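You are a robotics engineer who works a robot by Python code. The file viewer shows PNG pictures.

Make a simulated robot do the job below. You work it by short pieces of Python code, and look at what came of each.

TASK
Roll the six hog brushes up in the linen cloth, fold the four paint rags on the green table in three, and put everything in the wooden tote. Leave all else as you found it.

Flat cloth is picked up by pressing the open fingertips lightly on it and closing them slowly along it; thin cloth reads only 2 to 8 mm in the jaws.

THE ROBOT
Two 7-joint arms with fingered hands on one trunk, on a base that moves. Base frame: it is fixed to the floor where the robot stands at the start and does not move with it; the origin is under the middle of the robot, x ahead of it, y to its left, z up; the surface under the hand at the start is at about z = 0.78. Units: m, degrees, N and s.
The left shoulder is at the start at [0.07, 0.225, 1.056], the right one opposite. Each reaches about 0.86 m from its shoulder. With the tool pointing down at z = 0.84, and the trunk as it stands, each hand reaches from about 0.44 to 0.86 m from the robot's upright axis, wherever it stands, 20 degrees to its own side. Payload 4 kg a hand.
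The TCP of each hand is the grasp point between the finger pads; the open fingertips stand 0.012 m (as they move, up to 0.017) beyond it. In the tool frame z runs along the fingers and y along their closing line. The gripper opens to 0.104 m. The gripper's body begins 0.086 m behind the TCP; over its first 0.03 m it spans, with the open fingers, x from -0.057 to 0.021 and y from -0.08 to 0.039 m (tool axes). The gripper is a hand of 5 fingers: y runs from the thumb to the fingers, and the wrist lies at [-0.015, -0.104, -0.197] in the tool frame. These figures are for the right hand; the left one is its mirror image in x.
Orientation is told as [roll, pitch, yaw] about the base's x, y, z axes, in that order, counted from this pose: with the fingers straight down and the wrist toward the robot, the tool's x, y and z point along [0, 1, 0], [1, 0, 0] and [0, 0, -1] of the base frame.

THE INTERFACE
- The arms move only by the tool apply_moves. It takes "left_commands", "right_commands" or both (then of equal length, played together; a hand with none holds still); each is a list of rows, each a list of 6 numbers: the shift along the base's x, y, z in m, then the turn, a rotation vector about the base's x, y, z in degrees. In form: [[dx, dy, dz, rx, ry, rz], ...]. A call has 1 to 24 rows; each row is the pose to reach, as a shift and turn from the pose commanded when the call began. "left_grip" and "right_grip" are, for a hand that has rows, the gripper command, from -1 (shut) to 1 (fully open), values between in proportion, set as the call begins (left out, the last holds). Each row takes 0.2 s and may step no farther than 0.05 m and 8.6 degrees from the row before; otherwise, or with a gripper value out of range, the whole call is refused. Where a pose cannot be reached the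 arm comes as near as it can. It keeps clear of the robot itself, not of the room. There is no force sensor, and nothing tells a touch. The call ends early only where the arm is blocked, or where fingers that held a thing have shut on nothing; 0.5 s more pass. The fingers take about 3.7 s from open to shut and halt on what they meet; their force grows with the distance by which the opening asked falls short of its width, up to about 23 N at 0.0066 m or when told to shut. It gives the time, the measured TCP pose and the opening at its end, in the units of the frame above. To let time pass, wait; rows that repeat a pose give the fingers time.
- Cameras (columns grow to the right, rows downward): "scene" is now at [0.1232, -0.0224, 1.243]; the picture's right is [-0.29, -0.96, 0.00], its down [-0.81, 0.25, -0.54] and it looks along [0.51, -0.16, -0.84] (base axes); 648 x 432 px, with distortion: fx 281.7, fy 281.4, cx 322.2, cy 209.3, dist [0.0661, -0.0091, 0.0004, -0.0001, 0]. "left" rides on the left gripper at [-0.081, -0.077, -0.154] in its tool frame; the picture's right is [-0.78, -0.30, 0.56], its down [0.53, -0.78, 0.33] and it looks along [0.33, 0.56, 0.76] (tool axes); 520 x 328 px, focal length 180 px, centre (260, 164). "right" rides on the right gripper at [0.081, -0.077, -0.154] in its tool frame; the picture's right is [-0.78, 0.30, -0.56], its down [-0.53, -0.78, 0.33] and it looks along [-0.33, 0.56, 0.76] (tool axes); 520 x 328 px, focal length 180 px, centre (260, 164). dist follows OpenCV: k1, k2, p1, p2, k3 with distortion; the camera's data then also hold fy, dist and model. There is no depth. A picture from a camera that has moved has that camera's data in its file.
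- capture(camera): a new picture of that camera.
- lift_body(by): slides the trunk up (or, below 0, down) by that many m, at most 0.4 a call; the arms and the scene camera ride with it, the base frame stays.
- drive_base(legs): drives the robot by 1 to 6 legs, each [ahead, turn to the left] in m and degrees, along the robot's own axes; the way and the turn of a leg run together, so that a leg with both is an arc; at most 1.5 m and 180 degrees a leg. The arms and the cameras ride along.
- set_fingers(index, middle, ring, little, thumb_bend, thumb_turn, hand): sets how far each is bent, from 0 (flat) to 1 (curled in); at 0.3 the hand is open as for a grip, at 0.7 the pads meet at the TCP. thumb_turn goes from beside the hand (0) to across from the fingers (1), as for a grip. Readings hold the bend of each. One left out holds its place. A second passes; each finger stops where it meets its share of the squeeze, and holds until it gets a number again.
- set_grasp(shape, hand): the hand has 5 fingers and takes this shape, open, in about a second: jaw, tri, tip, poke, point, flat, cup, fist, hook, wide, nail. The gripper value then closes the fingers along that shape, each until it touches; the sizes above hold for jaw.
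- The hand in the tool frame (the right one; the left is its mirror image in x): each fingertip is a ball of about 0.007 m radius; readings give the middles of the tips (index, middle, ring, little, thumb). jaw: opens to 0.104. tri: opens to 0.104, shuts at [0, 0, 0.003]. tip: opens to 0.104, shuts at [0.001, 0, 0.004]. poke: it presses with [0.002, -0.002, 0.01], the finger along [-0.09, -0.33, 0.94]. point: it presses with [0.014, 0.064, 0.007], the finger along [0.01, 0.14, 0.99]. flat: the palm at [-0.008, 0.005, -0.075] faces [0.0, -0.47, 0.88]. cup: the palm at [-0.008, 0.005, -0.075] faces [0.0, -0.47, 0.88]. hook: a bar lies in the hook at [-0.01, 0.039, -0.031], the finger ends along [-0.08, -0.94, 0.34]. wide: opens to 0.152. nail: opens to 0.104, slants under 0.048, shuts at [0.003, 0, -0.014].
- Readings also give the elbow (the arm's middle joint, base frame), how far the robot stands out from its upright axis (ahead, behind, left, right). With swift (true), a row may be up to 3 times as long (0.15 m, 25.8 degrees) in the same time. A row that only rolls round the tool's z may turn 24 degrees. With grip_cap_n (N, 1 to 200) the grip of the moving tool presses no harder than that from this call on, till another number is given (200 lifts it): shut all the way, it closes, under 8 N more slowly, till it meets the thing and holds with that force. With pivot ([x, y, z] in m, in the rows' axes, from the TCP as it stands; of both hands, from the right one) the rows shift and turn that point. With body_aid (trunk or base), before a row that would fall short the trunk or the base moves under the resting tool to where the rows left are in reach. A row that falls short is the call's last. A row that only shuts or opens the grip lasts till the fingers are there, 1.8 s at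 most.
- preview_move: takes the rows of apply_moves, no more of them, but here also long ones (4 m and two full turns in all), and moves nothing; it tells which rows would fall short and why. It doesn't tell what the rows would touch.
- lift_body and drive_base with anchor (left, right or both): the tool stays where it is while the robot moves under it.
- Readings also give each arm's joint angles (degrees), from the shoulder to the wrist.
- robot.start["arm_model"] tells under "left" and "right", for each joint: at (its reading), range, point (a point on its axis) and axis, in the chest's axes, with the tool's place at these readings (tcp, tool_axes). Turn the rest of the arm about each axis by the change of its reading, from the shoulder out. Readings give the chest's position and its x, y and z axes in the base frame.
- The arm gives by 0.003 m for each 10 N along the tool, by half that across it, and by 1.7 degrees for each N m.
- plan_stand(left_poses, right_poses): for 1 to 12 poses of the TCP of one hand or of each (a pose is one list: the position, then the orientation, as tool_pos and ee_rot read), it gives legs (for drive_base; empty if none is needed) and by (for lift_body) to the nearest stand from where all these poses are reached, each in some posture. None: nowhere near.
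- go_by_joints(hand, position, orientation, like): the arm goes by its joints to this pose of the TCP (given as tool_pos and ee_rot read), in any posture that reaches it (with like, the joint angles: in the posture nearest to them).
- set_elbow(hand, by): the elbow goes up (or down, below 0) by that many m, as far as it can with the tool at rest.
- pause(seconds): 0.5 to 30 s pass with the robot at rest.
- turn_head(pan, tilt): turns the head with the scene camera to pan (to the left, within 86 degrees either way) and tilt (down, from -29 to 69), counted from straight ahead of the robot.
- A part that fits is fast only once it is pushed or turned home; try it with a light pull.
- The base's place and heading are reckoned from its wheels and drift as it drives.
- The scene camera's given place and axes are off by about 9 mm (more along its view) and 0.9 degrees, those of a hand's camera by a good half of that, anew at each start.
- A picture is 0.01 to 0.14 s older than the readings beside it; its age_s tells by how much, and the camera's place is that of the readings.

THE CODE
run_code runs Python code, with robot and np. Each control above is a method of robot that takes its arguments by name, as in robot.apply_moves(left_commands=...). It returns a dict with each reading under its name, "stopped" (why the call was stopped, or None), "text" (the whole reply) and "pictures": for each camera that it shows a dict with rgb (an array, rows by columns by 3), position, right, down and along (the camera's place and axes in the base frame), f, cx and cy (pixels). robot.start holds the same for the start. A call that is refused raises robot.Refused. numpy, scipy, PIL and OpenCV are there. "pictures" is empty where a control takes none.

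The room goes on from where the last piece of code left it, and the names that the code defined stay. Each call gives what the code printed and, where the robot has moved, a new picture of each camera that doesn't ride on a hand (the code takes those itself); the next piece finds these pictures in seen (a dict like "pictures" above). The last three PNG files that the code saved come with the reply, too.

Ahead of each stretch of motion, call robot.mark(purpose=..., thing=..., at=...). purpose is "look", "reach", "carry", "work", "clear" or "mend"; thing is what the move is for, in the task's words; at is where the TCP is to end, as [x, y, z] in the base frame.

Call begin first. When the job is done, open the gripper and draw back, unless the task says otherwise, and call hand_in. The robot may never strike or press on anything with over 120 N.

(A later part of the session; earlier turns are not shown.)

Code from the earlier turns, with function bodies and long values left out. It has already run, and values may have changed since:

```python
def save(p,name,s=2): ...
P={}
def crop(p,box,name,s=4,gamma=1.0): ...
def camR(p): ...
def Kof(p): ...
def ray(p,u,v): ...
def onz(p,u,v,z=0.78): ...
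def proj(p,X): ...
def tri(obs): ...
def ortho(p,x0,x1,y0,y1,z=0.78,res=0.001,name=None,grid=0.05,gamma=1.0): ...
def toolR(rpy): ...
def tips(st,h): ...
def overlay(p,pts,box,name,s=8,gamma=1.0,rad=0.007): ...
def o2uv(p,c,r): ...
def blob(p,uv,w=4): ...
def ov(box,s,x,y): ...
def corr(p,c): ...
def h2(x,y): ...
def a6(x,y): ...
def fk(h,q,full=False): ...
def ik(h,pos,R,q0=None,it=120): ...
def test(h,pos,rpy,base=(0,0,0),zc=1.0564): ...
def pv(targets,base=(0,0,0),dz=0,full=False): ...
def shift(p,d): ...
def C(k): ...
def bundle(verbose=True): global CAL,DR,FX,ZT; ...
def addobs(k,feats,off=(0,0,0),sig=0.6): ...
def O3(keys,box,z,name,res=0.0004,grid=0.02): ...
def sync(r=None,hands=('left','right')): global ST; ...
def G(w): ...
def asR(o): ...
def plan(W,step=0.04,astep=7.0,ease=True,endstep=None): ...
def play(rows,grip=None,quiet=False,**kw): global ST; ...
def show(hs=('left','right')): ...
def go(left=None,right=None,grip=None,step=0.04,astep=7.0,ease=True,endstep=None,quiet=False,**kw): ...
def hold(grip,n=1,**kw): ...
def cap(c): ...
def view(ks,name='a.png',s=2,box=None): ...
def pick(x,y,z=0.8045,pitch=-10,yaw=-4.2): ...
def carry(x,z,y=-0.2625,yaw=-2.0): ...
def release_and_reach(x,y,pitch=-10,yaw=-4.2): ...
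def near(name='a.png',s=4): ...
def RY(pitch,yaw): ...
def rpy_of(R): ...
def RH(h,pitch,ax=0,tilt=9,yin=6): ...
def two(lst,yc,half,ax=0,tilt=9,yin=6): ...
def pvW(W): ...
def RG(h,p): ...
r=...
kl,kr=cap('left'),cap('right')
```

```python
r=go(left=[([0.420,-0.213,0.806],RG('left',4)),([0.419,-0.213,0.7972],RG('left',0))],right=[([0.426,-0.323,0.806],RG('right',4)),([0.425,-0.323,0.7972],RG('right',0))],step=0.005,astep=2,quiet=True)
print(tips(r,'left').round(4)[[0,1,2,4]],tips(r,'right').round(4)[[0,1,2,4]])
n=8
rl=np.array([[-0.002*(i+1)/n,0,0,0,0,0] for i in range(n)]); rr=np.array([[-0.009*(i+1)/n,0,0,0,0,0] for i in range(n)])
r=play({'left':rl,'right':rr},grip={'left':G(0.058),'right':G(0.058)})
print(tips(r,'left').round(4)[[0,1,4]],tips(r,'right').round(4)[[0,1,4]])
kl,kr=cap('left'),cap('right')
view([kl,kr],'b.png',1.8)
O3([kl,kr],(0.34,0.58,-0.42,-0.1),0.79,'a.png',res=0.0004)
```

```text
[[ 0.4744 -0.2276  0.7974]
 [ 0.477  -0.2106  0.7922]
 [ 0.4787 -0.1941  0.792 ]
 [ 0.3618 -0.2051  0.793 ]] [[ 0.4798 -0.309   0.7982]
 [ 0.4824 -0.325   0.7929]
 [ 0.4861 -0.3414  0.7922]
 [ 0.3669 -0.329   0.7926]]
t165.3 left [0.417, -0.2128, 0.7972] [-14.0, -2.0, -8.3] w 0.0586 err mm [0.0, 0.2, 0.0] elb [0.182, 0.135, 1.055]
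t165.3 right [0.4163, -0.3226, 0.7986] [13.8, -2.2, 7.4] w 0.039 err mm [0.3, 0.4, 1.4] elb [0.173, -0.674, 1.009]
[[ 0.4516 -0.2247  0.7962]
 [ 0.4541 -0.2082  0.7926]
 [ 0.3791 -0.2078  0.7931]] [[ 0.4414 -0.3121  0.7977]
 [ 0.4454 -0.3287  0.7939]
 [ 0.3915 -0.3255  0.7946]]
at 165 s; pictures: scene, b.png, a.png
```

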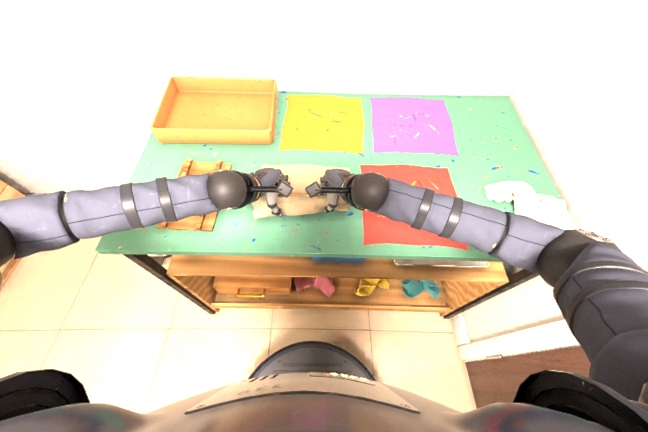

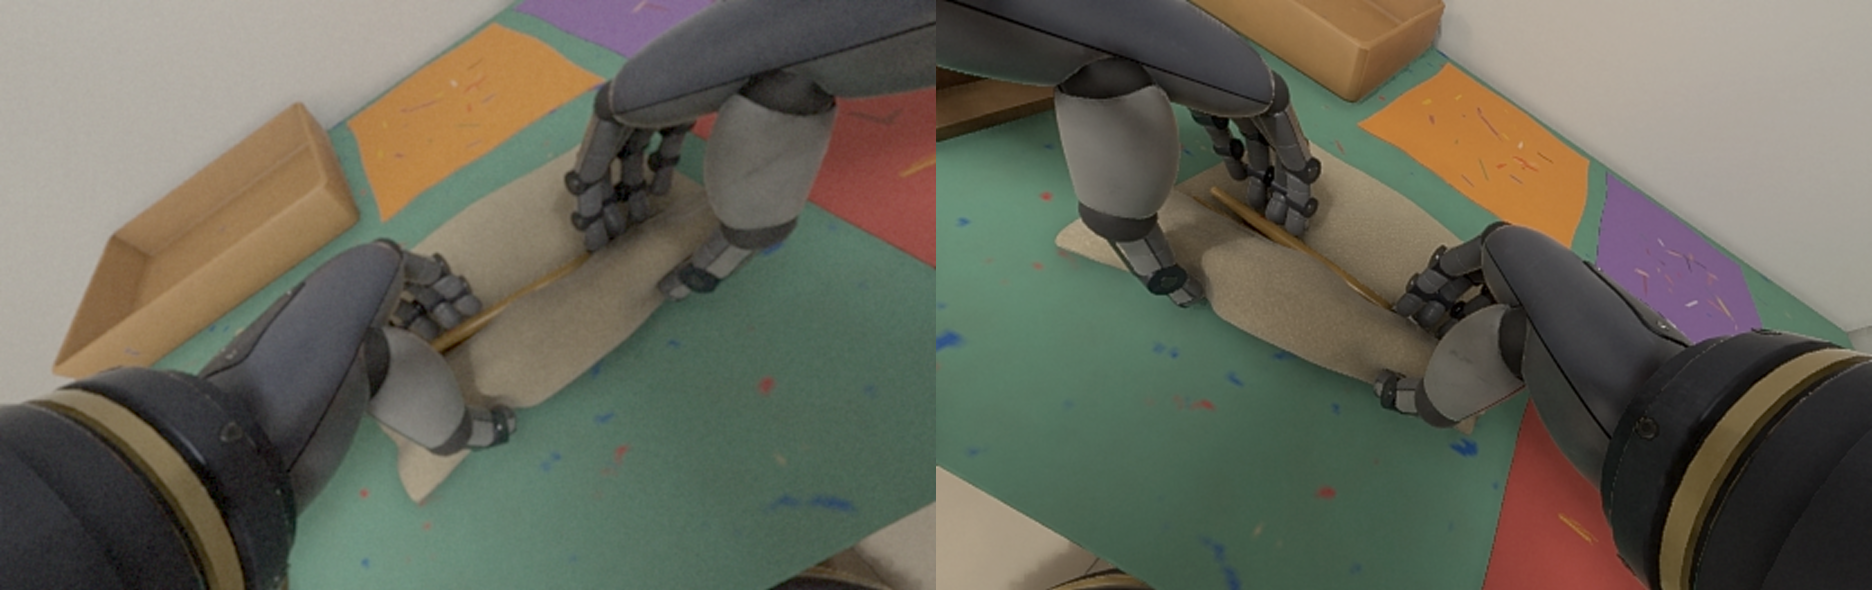

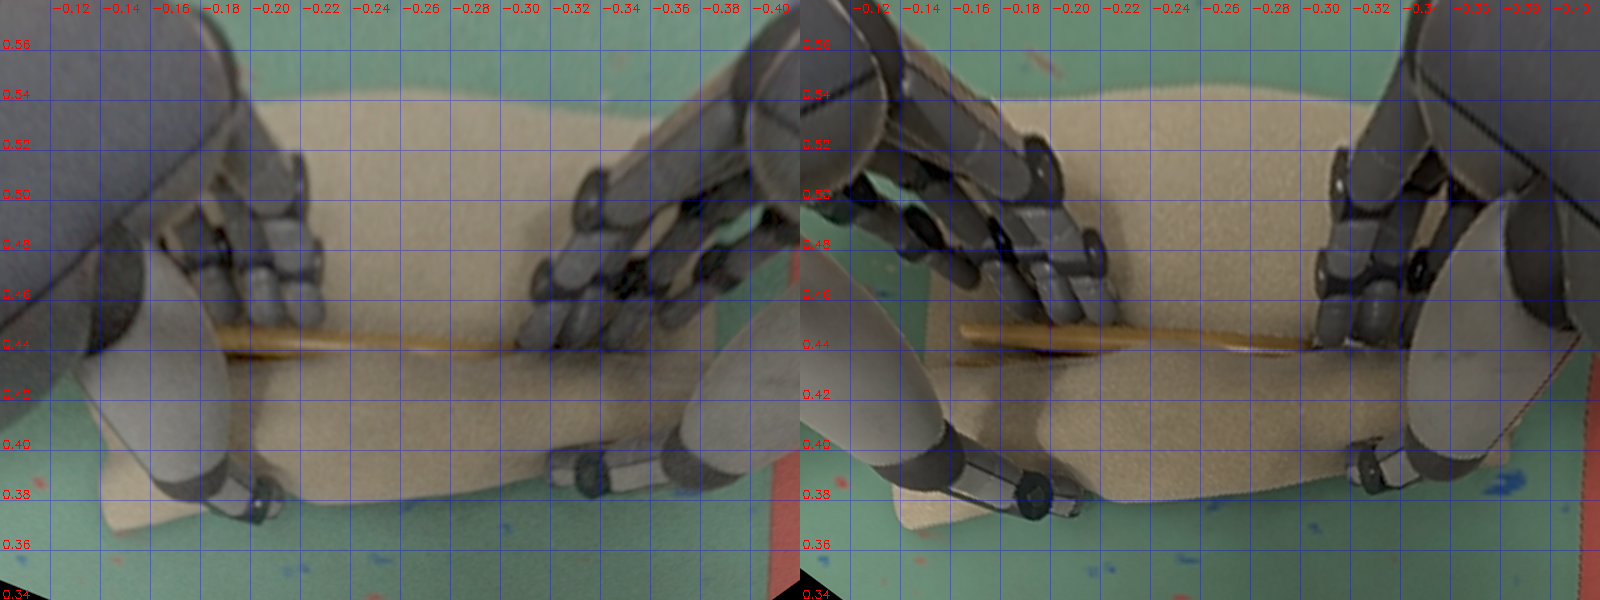

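```python
n=5
rl=np.array([[0.002*(i+1)/n,0,0,0,0,0] for i in range(n)]); rr=np.zeros((n,6))
r=play({'left':rl,'right':rr},grip={'left':G(0.037),'right':G(0.037)})
print(tips(r,'left').round(4)[[0,1,4]],tips(r,'right').round(4)[[0,1,4]])
kl,kr=cap('left'),cap('right')
overlay(P[kl],[],(180,50,480,300),'b.png',4,0.55);
overlay(P[kr],[],(40,50,340,300),'c.png',4,0.6);
O3([kl,kr],(0.34,0.58,-0.42,-0.1),0.80,'a.png',res=0.0004)
```

```text
t167.5 left [0.4187, -0.2134, 0.8001] [-14.1, -2.0, -8.3] w 0.029 err mm [-0.3, -0.4, 2.9] elb [0.184, 0.135, 1.056]
t167.5 right [0.4155, -0.3226, 0.7982] [13.8, -2.1, 7.3] w 0.0294 err mm [-0.5, 0.4, 1.0] elb [0.173, -0.673, 1.009]
[[ 0.4382 -0.223   0.7981]
 [ 0.441  -0.2069  0.7947]
 [ 0.3966 -0.2122  0.7971]] [[ 0.438  -0.3123  0.7952]
 [ 0.44   -0.3289  0.793 ]
 [ 0.3931 -0.3232  0.7941]]
at 168 s; pictures: scene, b.png, c.png, a.png
```

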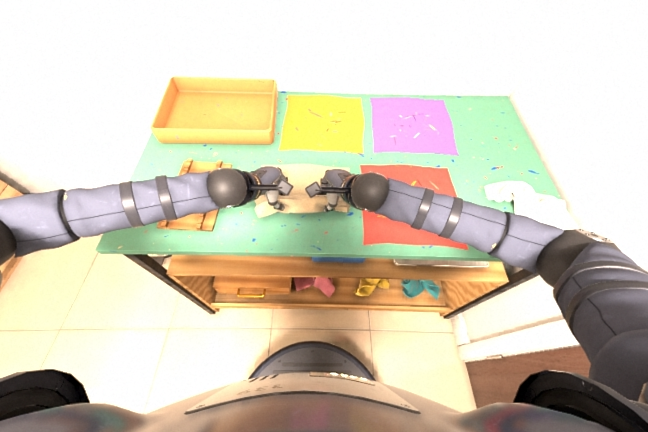

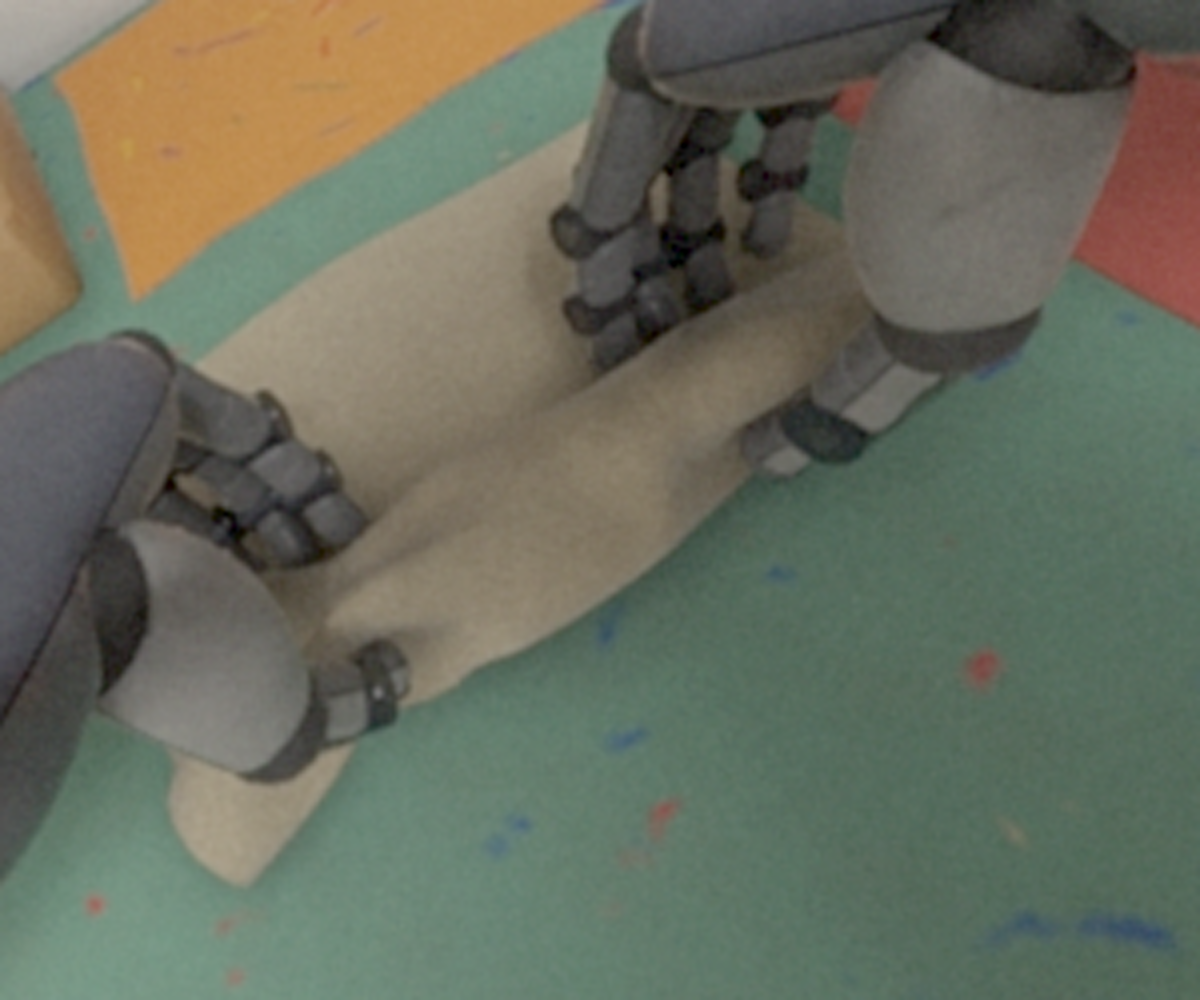

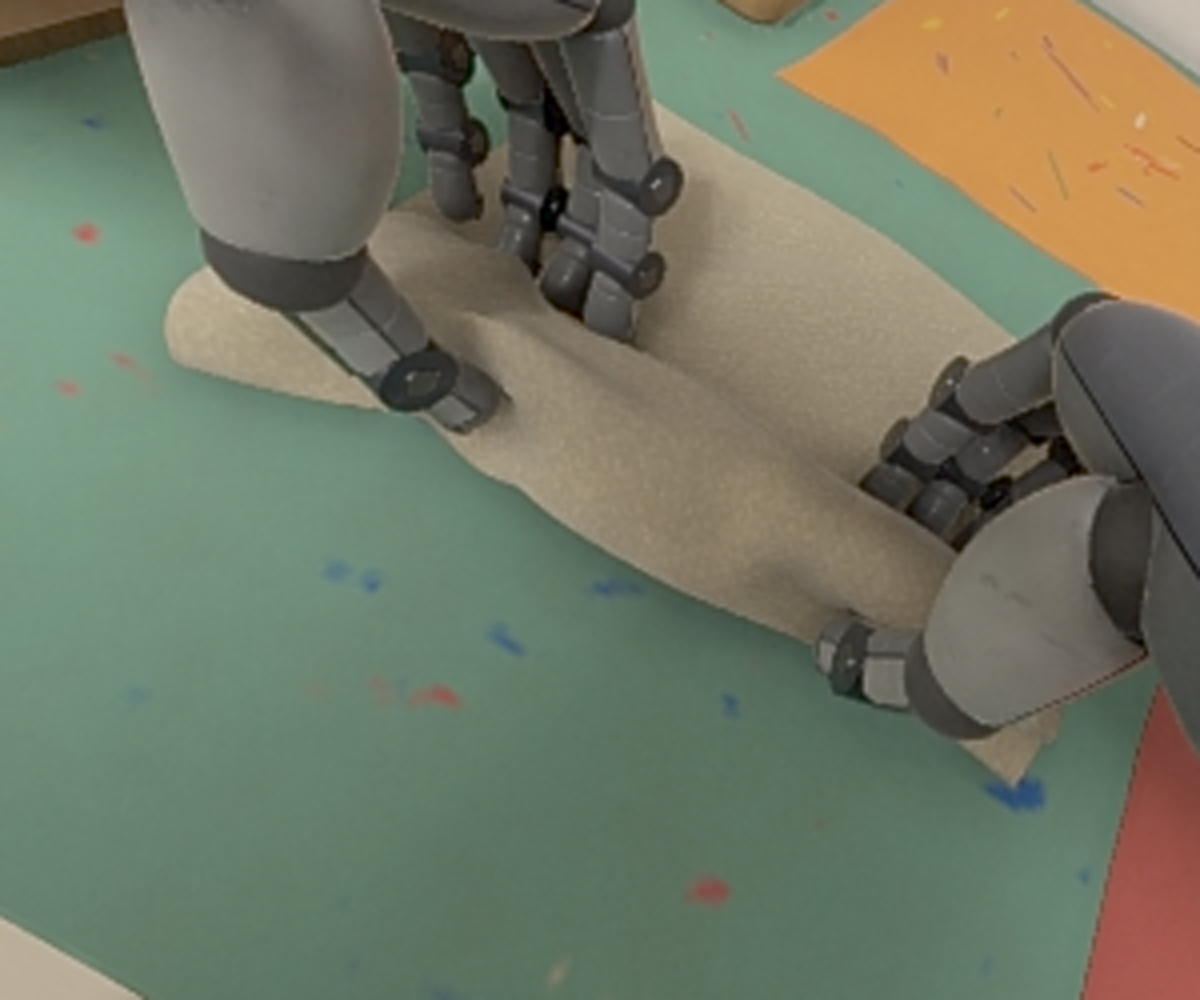

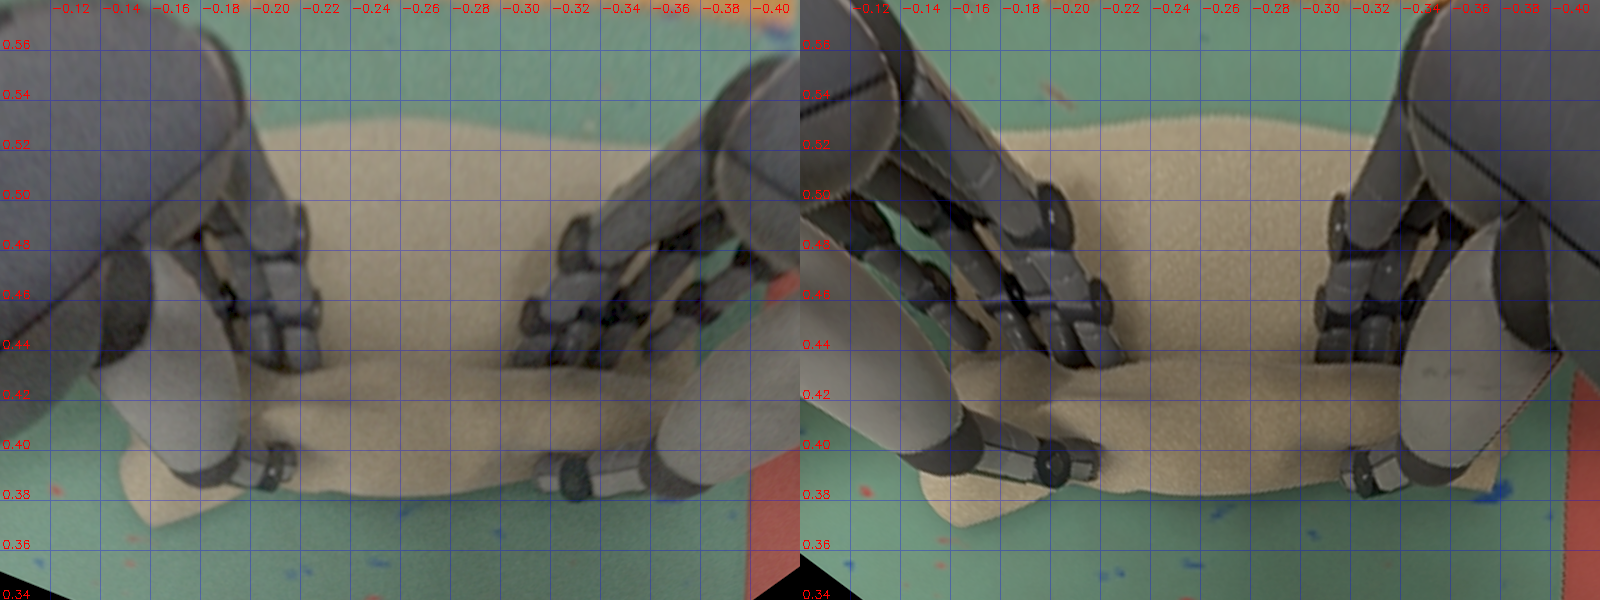

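```python
def turnW(x0,z0,p0,x1,p1,g=0.022,n=4,dx=(0.0015,-0.0015),ys=(-0.213,-0.323),zf=0.7928):
    W={'left':[],'right':[]}
    for i in range(1,n+1):
        t=i/n; p=p0+(p1-p0)*t; a=np.radians(p)
        z=max(zf+g*np.sin(a)+0.0065*np.cos(a)+0.002*np.sin(np.pi*t),z0)
        for h,d,y in zip(('left','right'),dx,ys): W[h].append(([x0+(x1-x0)*t+d,y,z],RG(h,p)))
    return W
W=turnW(0.4175,0.7972,0,0.443,58)
print(pvW(W))
robot.mark(purpose='work',thing='linen cloth',at=[0.4445,-0.213,0.815])
r=go(**W,step=0.01,astep=5)
print(tips(r,'left').round(4)[[0,1,4]],tips(r,'right').round(4)[[0,1,4]])
kl,kr=cap('left'),cap('right'); ks=cap('scene')
view([kl,kr],'b.png',1.8)
overlay(P[ks],[],(235,145,375,235),'c.png',10,2.5);
O3([kl,kr],(0.34,0.58,-0.42,-0.1),0.80,'a.png',res=0.0004)
```

```text
every row is in reach
t173.1 left [0.4461, -0.2134, 0.819] [-25.1, 54.7, -14.0] w 0.0368 err mm [1.6, -0.4, 4.1] elb [0.273, -0.023, 1.088]
t173.1 right [0.4435, -0.3228, 0.8188] [25.1, 54.6, 13.0] w 0.0379 err mm [2.0, 0.2, 3.9] elb [0.264, -0.513, 1.076]
[[ 0.4587 -0.2235  0.7972]
 [ 0.4544 -0.207   0.7942]
 [ 0.4292 -0.2103  0.8386]] [[ 0.4557 -0.3129  0.7977]
 [ 0.4528 -0.3293  0.7945]
 [ 0.4266 -0.3255  0.8383]]
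at 173 s; pictures: scene, b.png, c.png, a.png
```

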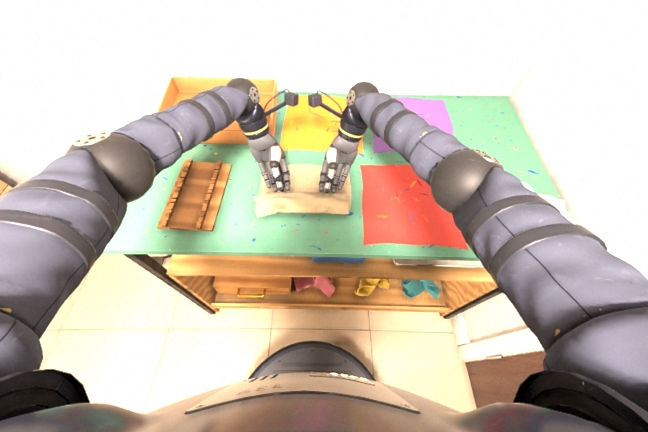

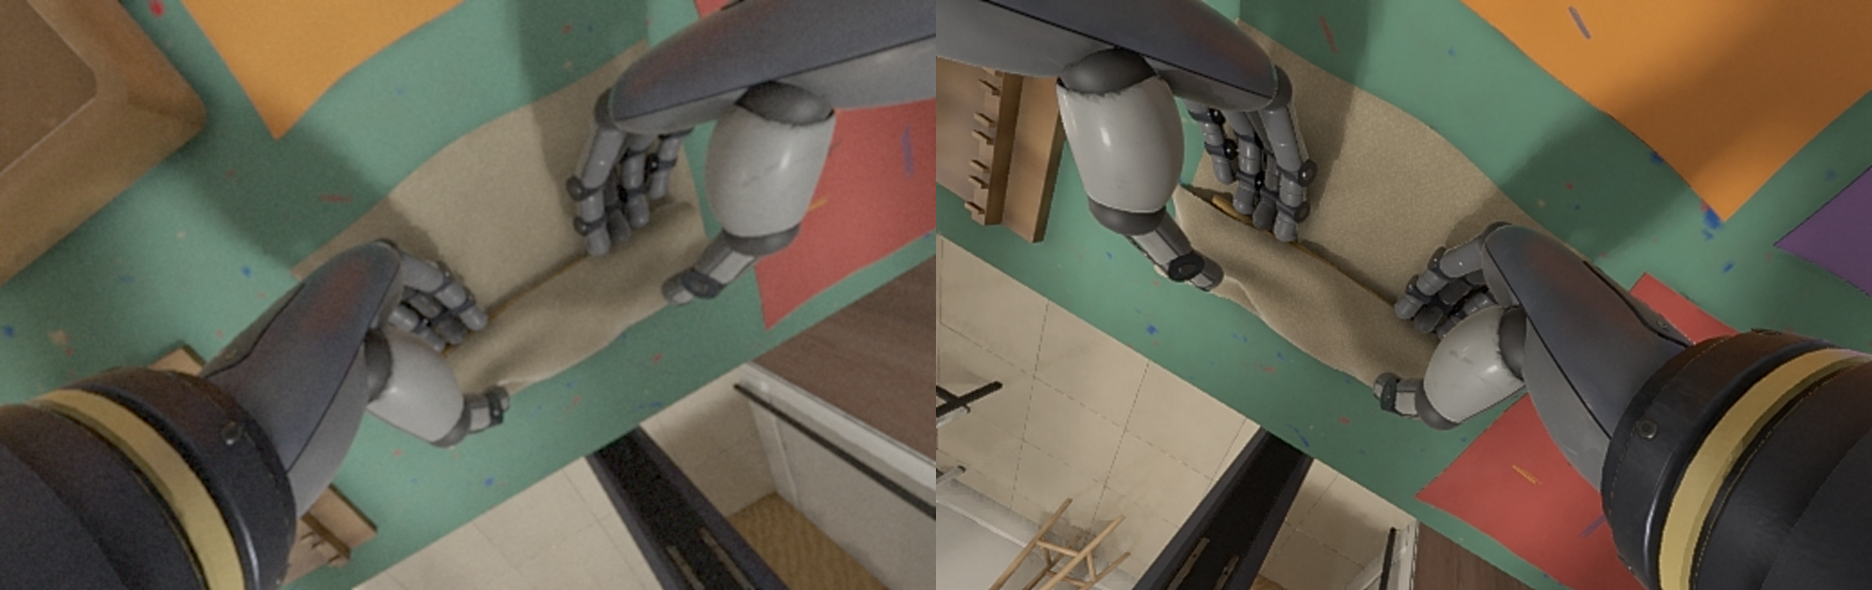

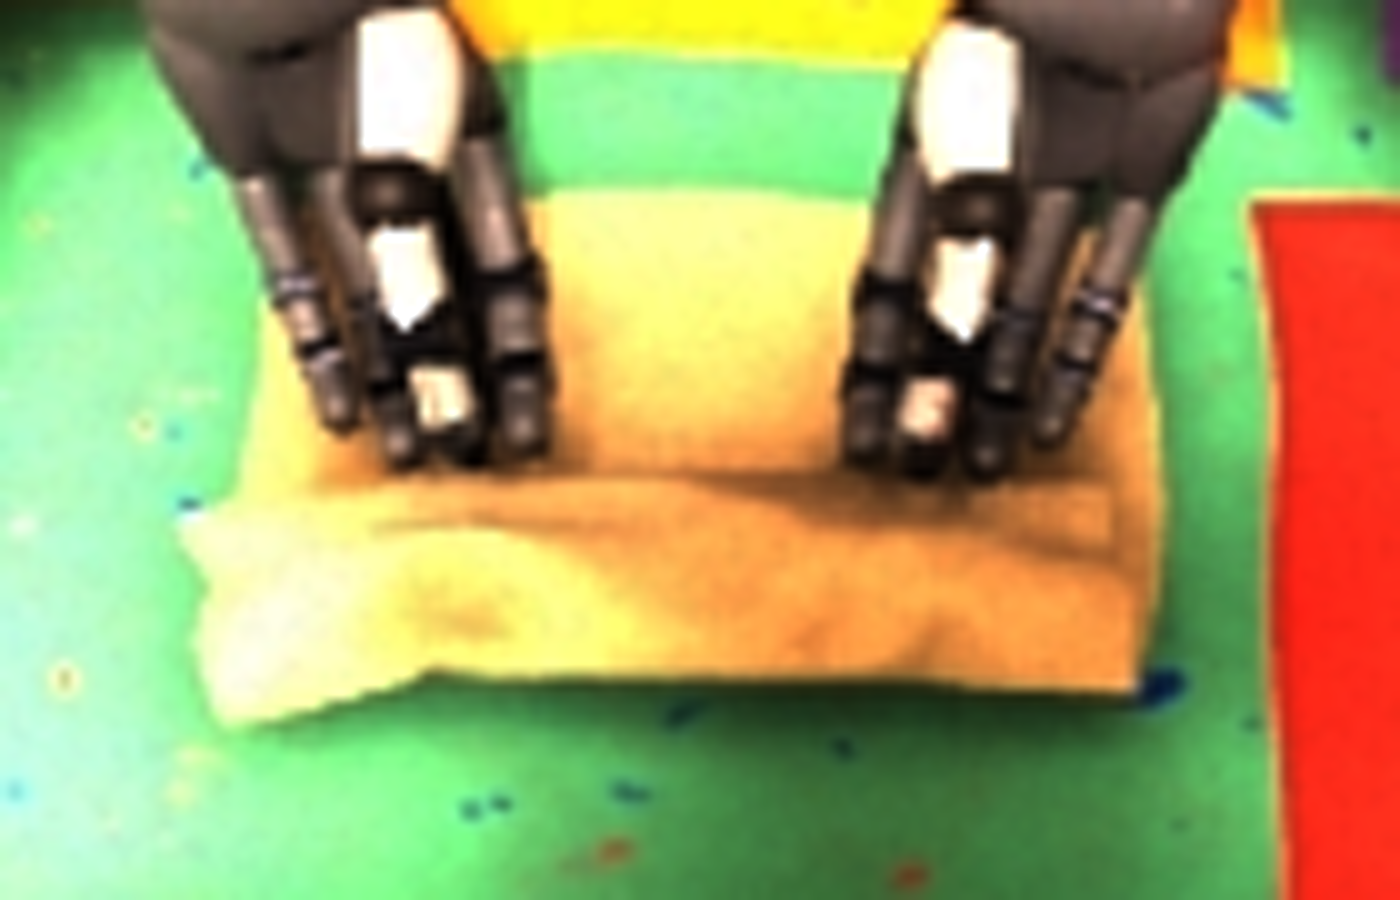

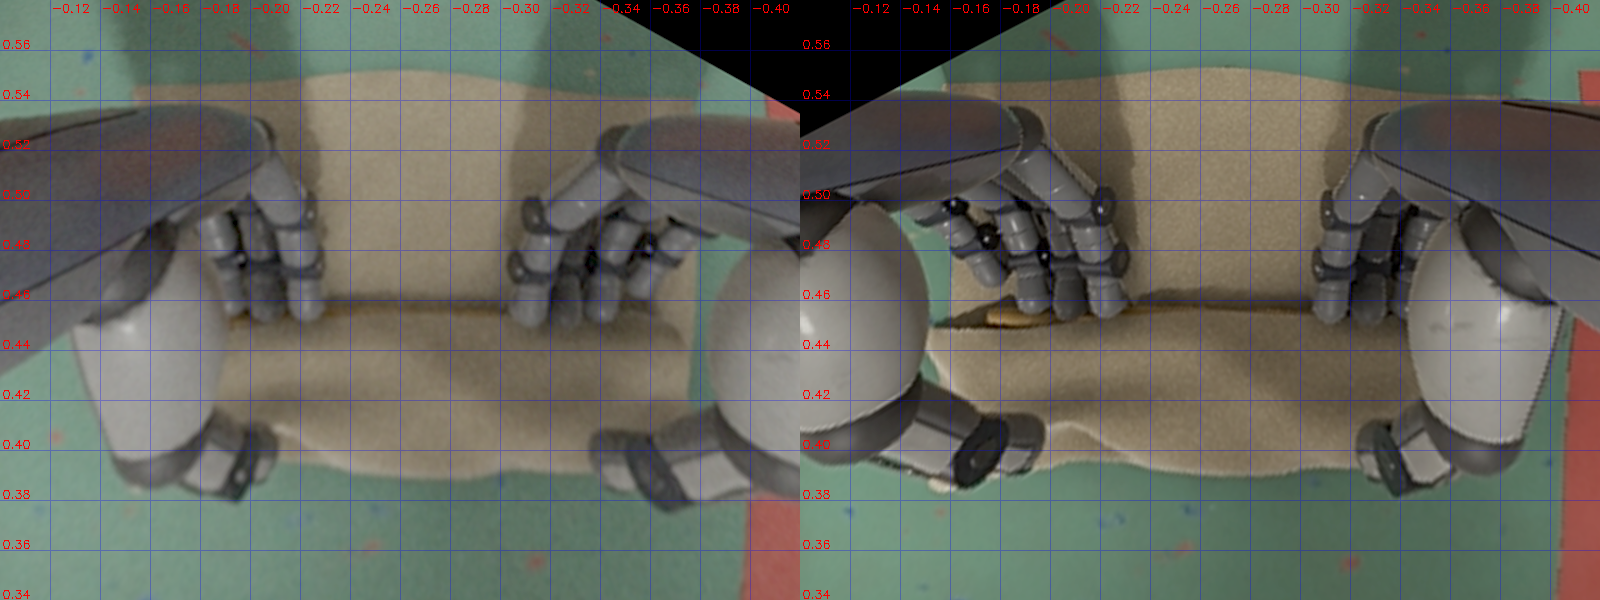

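```python
YL,YR=-0.172,-0.362
robot.mark(purpose='reach',thing='linen cloth',at=[0.508,YL,0.792])
WL=[([0.462,-0.21,0.828],RG('left',50)),([0.495,-0.185,0.835],RH('left',20,-1,6,11)),([0.508,YL,0.812],toolR([0,-1.3,-13]))]
WR=[([0.459,-0.326,0.828],RG('right',50)),([0.491,-0.35,0.835],RH('right',20,-1,6,11)),([0.504,YR,0.812],toolR([0,-1.3,11]))]
r=go(left=WL,right=WR,grip={'left':G(0.054),'right':G(0.054)},step=0.015,astep=6)
print(tips(r,'left').round(4)[[0,1,2,4]],tips(r,'right').round(4)[[0,1,2,4]])
kl,kr=cap('left'),cap('right'); ks=cap('scene')
view([kl,kr],'b.png',1.8)
O3([kl,kr],(0.34,0.58,-0.42,-0.1),0.783,'a.png',res=0.0004)
print(pv({'left':[([0.44,YL,0.855],rpy_of(RY(-15,-13))),([0.39,YL,0.815],rpy_of(RY(-28,-13)))],'right':[([0.44,YR,0.855],rpy_of(RY(-15,11))),([0.39,YR,0.815],rpy_of(RY(-28,11)))]}).split('\n')[0])
```

```text
t176.5 left [0.5079, -0.1724, 0.8124] [0.0, -1.3, -13.2] w 0.0542 err mm [-0.1, -0.4, 0.4] elb [0.228, 0.106, 1.097]
t176.5 right [0.5033, -0.3613, 0.8126] [0.0, -1.4, 10.9] w 0.0542 err mm [-0.7, 0.7, 0.6] elb [0.221, -0.647, 1.051]
[[ 0.5399 -0.1854  0.809 ]
 [ 0.5436 -0.1697  0.8097]
 [ 0.5477 -0.1539  0.8132]
 [ 0.4739 -0.1649  0.8084]] [[ 0.5361 -0.3495  0.809 ]
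 [ 0.5386 -0.366   0.8095]
 [ 0.5436 -0.3824  0.8144]
 [ 0.4695 -0.3682  0.8086]]
every row is in reach
at 177 s; pictures: scene, b.png, a.png
```

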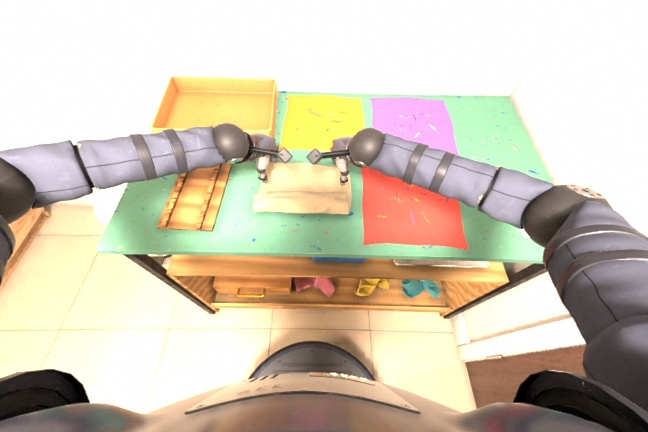

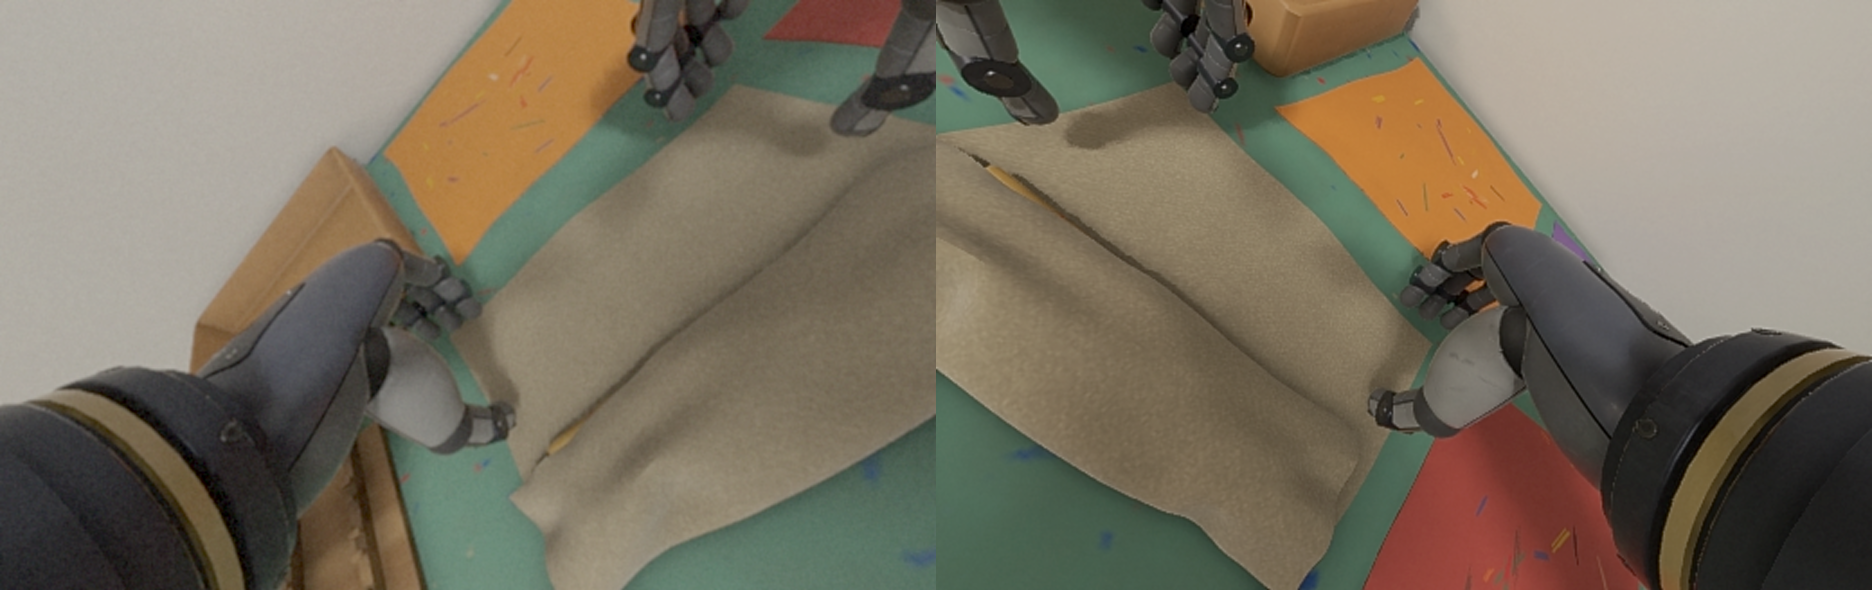

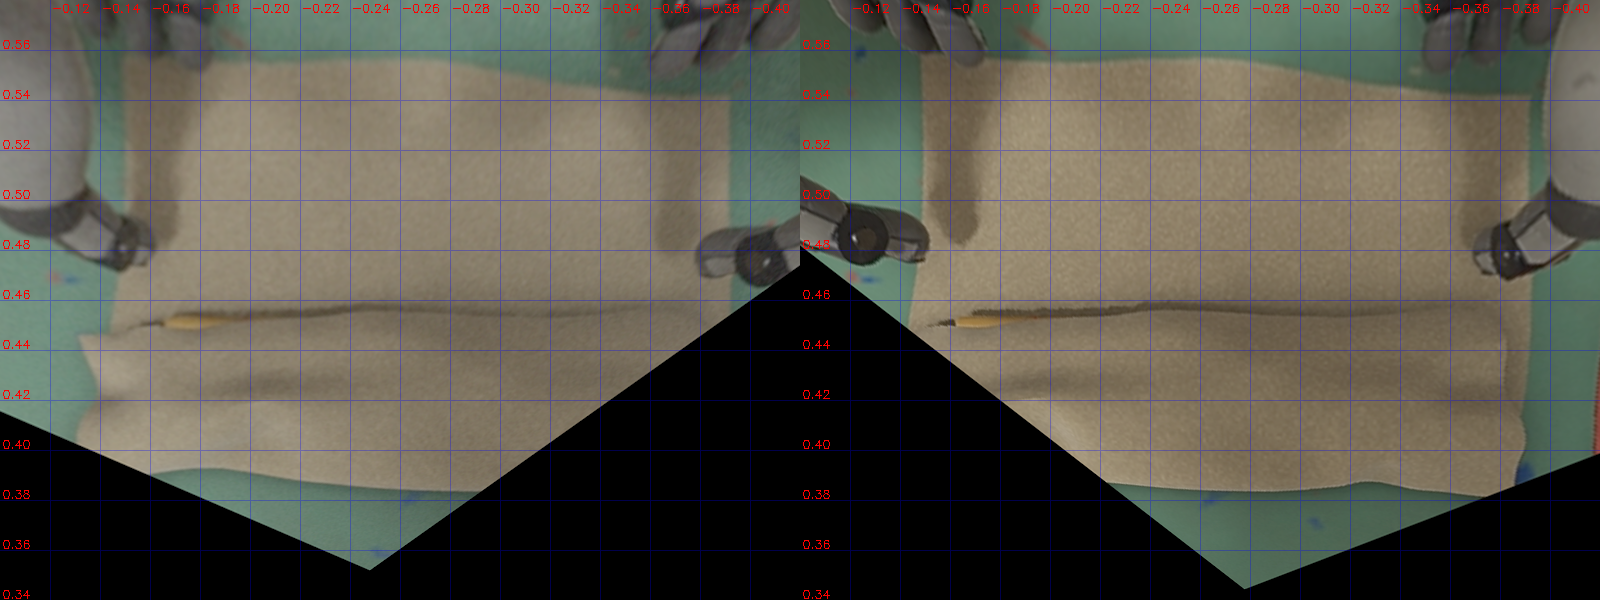

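```python
YL,YR=-0.177,-0.364
go(left=[([0.514,YL,0.800],toolR([0,-1,-13])),([0.514,YL,0.7918],toolR([0,-1,-13]))],right=[([0.502,YR,0.800],toolR([0,-1,11])),([0.502,YR,0.7918],toolR([0,-1,11]))],step=0.008,endstep=0.003)
robot.mark(purpose='work',thing='linen cloth',at=[0.44,YL,0.853])
rows=np.array([[-0.001*min(i+1,8),0,0,0,0,0] for i in range(12)])
r=play({'left':rows,'right':rows},grip={'left':-1,'right':-1})
kl,kr=near('c.png')
r=go(left=[([0.499,YL,0.812],RY(-3,-13)),([0.487,YL,0.83],RY(-6,-13))],right=[([0.488,YR,0.812],RY(-3,11)),([0.478,YR,0.83],RY(-6,11))],step=0.01)
kl,kr=cap('left'),cap('right')
view([kl,kr],'b.png',1.8)
```

```text
t178.0 left [0.5143, -0.1771, 0.7929] [-0.1, -1.2, -13.1] w 0.0541 err mm [0.3, -0.1, 1.1] elb [0.231, 0.094, 1.087]
t178.0 right [0.5015, -0.3638, 0.7928] [0.2, -0.9, 10.9] w 0.0539 err mm [-0.5, 0.2, 1.0] elb [0.219, -0.646, 1.047]
t183.0 left [0.5067, -0.1775, 0.793] [-0.1, -1.1, -13.1] w 0.0 err mm [0.7, -0.5, 1.2] elb [0.228, 0.098, 1.086]
t183.0 right [0.4942, -0.3636, 0.7935] [0.2, -0.9, 10.9] w 0.0 err mm [0.2, 0.4, 1.7] elb [0.216, -0.649, 1.046]
t184.6 left [0.487, -0.1772, 0.83] [1.3, -5.7, -13.0] w 0.0 err mm [0.0, -0.2, 0.0] elb [0.216, 0.12, 1.092]
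t184.6 right [0.4774, -0.3637, 0.8303] [-1.1, -5.7, 11.0] w 0.0 err mm [-0.6, 0.3, 0.3] elb [0.208, -0.668, 1.05]
at 185 s; pictures: scene, c.png, b.png
```

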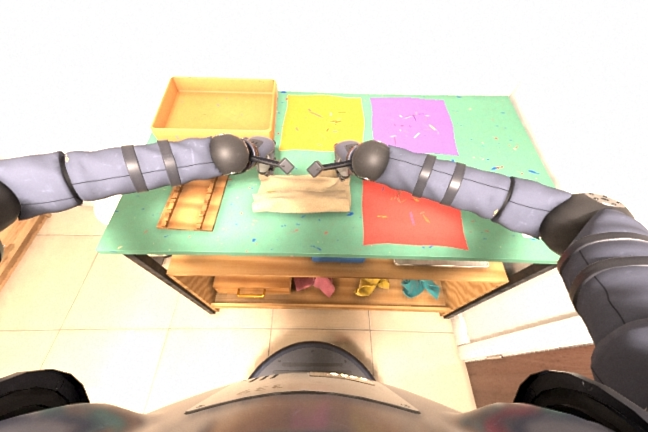

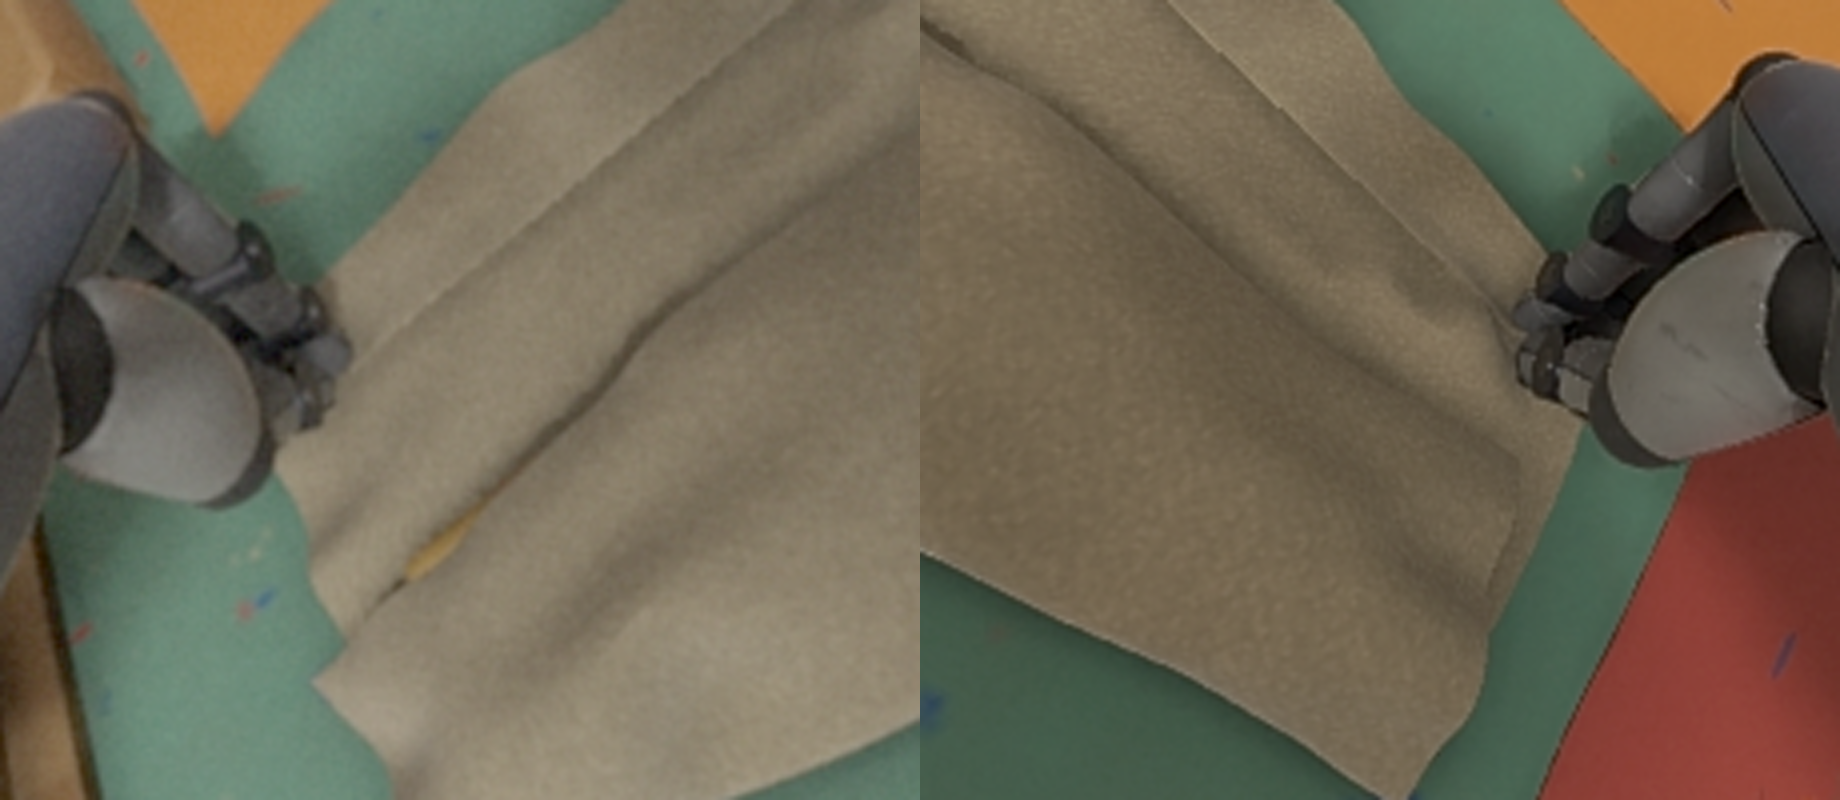

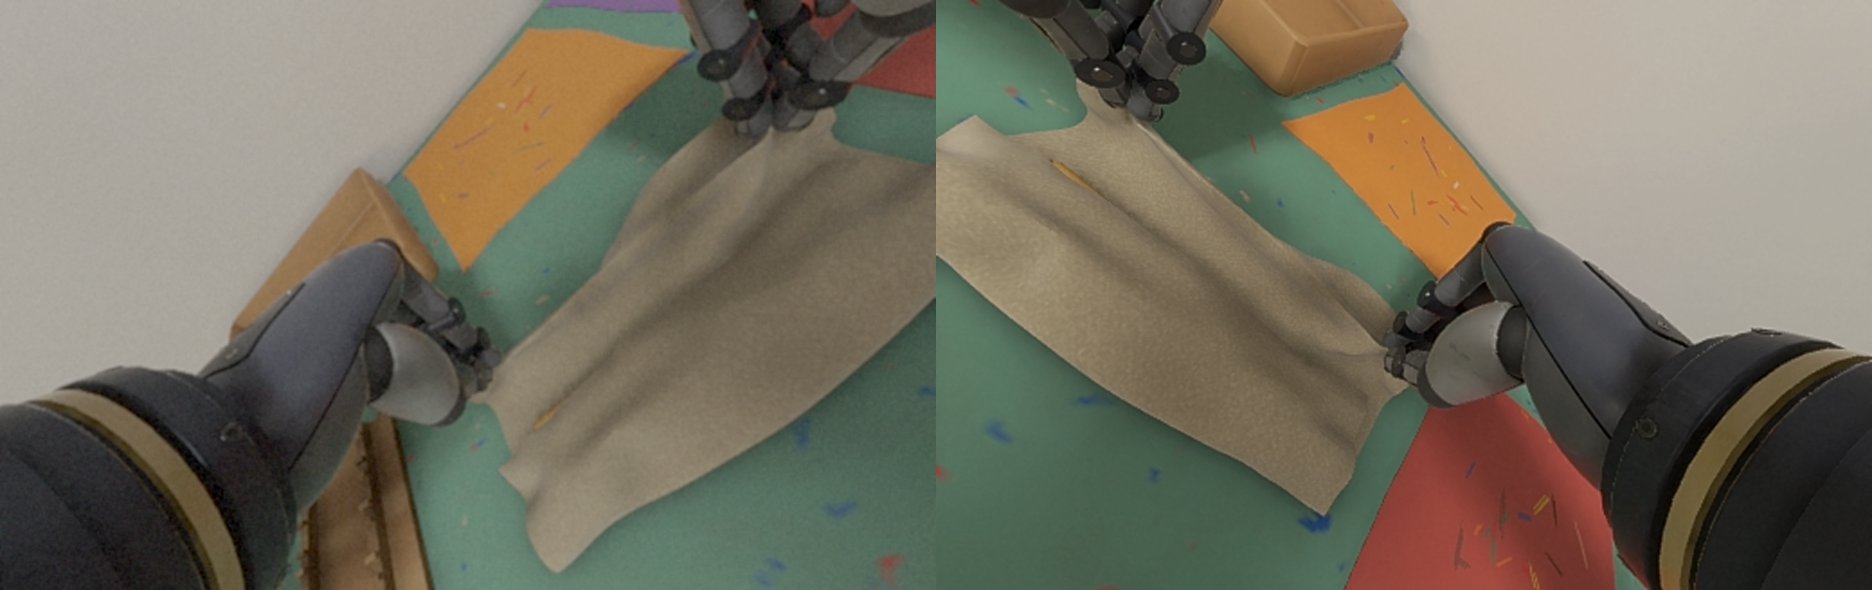

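```python
r=go(left=[([0.462,YL+0.002,0.846],RY(-12,-13)),([0.432,YL+0.003,0.846],RY(-20,-13))],right=[([0.456,YR-0.002,0.846],RY(-12,11)),([0.430,YR-0.003,0.846],RY(-20,11))],step=0.008,astep=4)
kl,kr=cap('left'),cap('right'); ks=cap('scene')
view([kl,kr],'b.png',1.8)
overlay(P[ks],[],(235,145,375,235),'c.png',10,2.5);
O3([kl,kr],(0.34,0.58,-0.42,-0.1),0.795,'a.png',res=0.0004)
```

```text
t187.1 left [0.4317, -0.1755, 0.847] [4.6, -19.5, -13.9] w 0.0 err mm [-0.3, -1.5, 1.0] elb [0.179, 0.15, 1.072]
t187.1 right [0.4295, -0.3652, 0.8466] [-3.6, -19.7, 11.7] w 0.0 err mm [-0.5, 1.8, 0.6] elb [0.173, -0.695, 1.029]
at 187 s; pictures: scene, b.png, c.png, a.png
```

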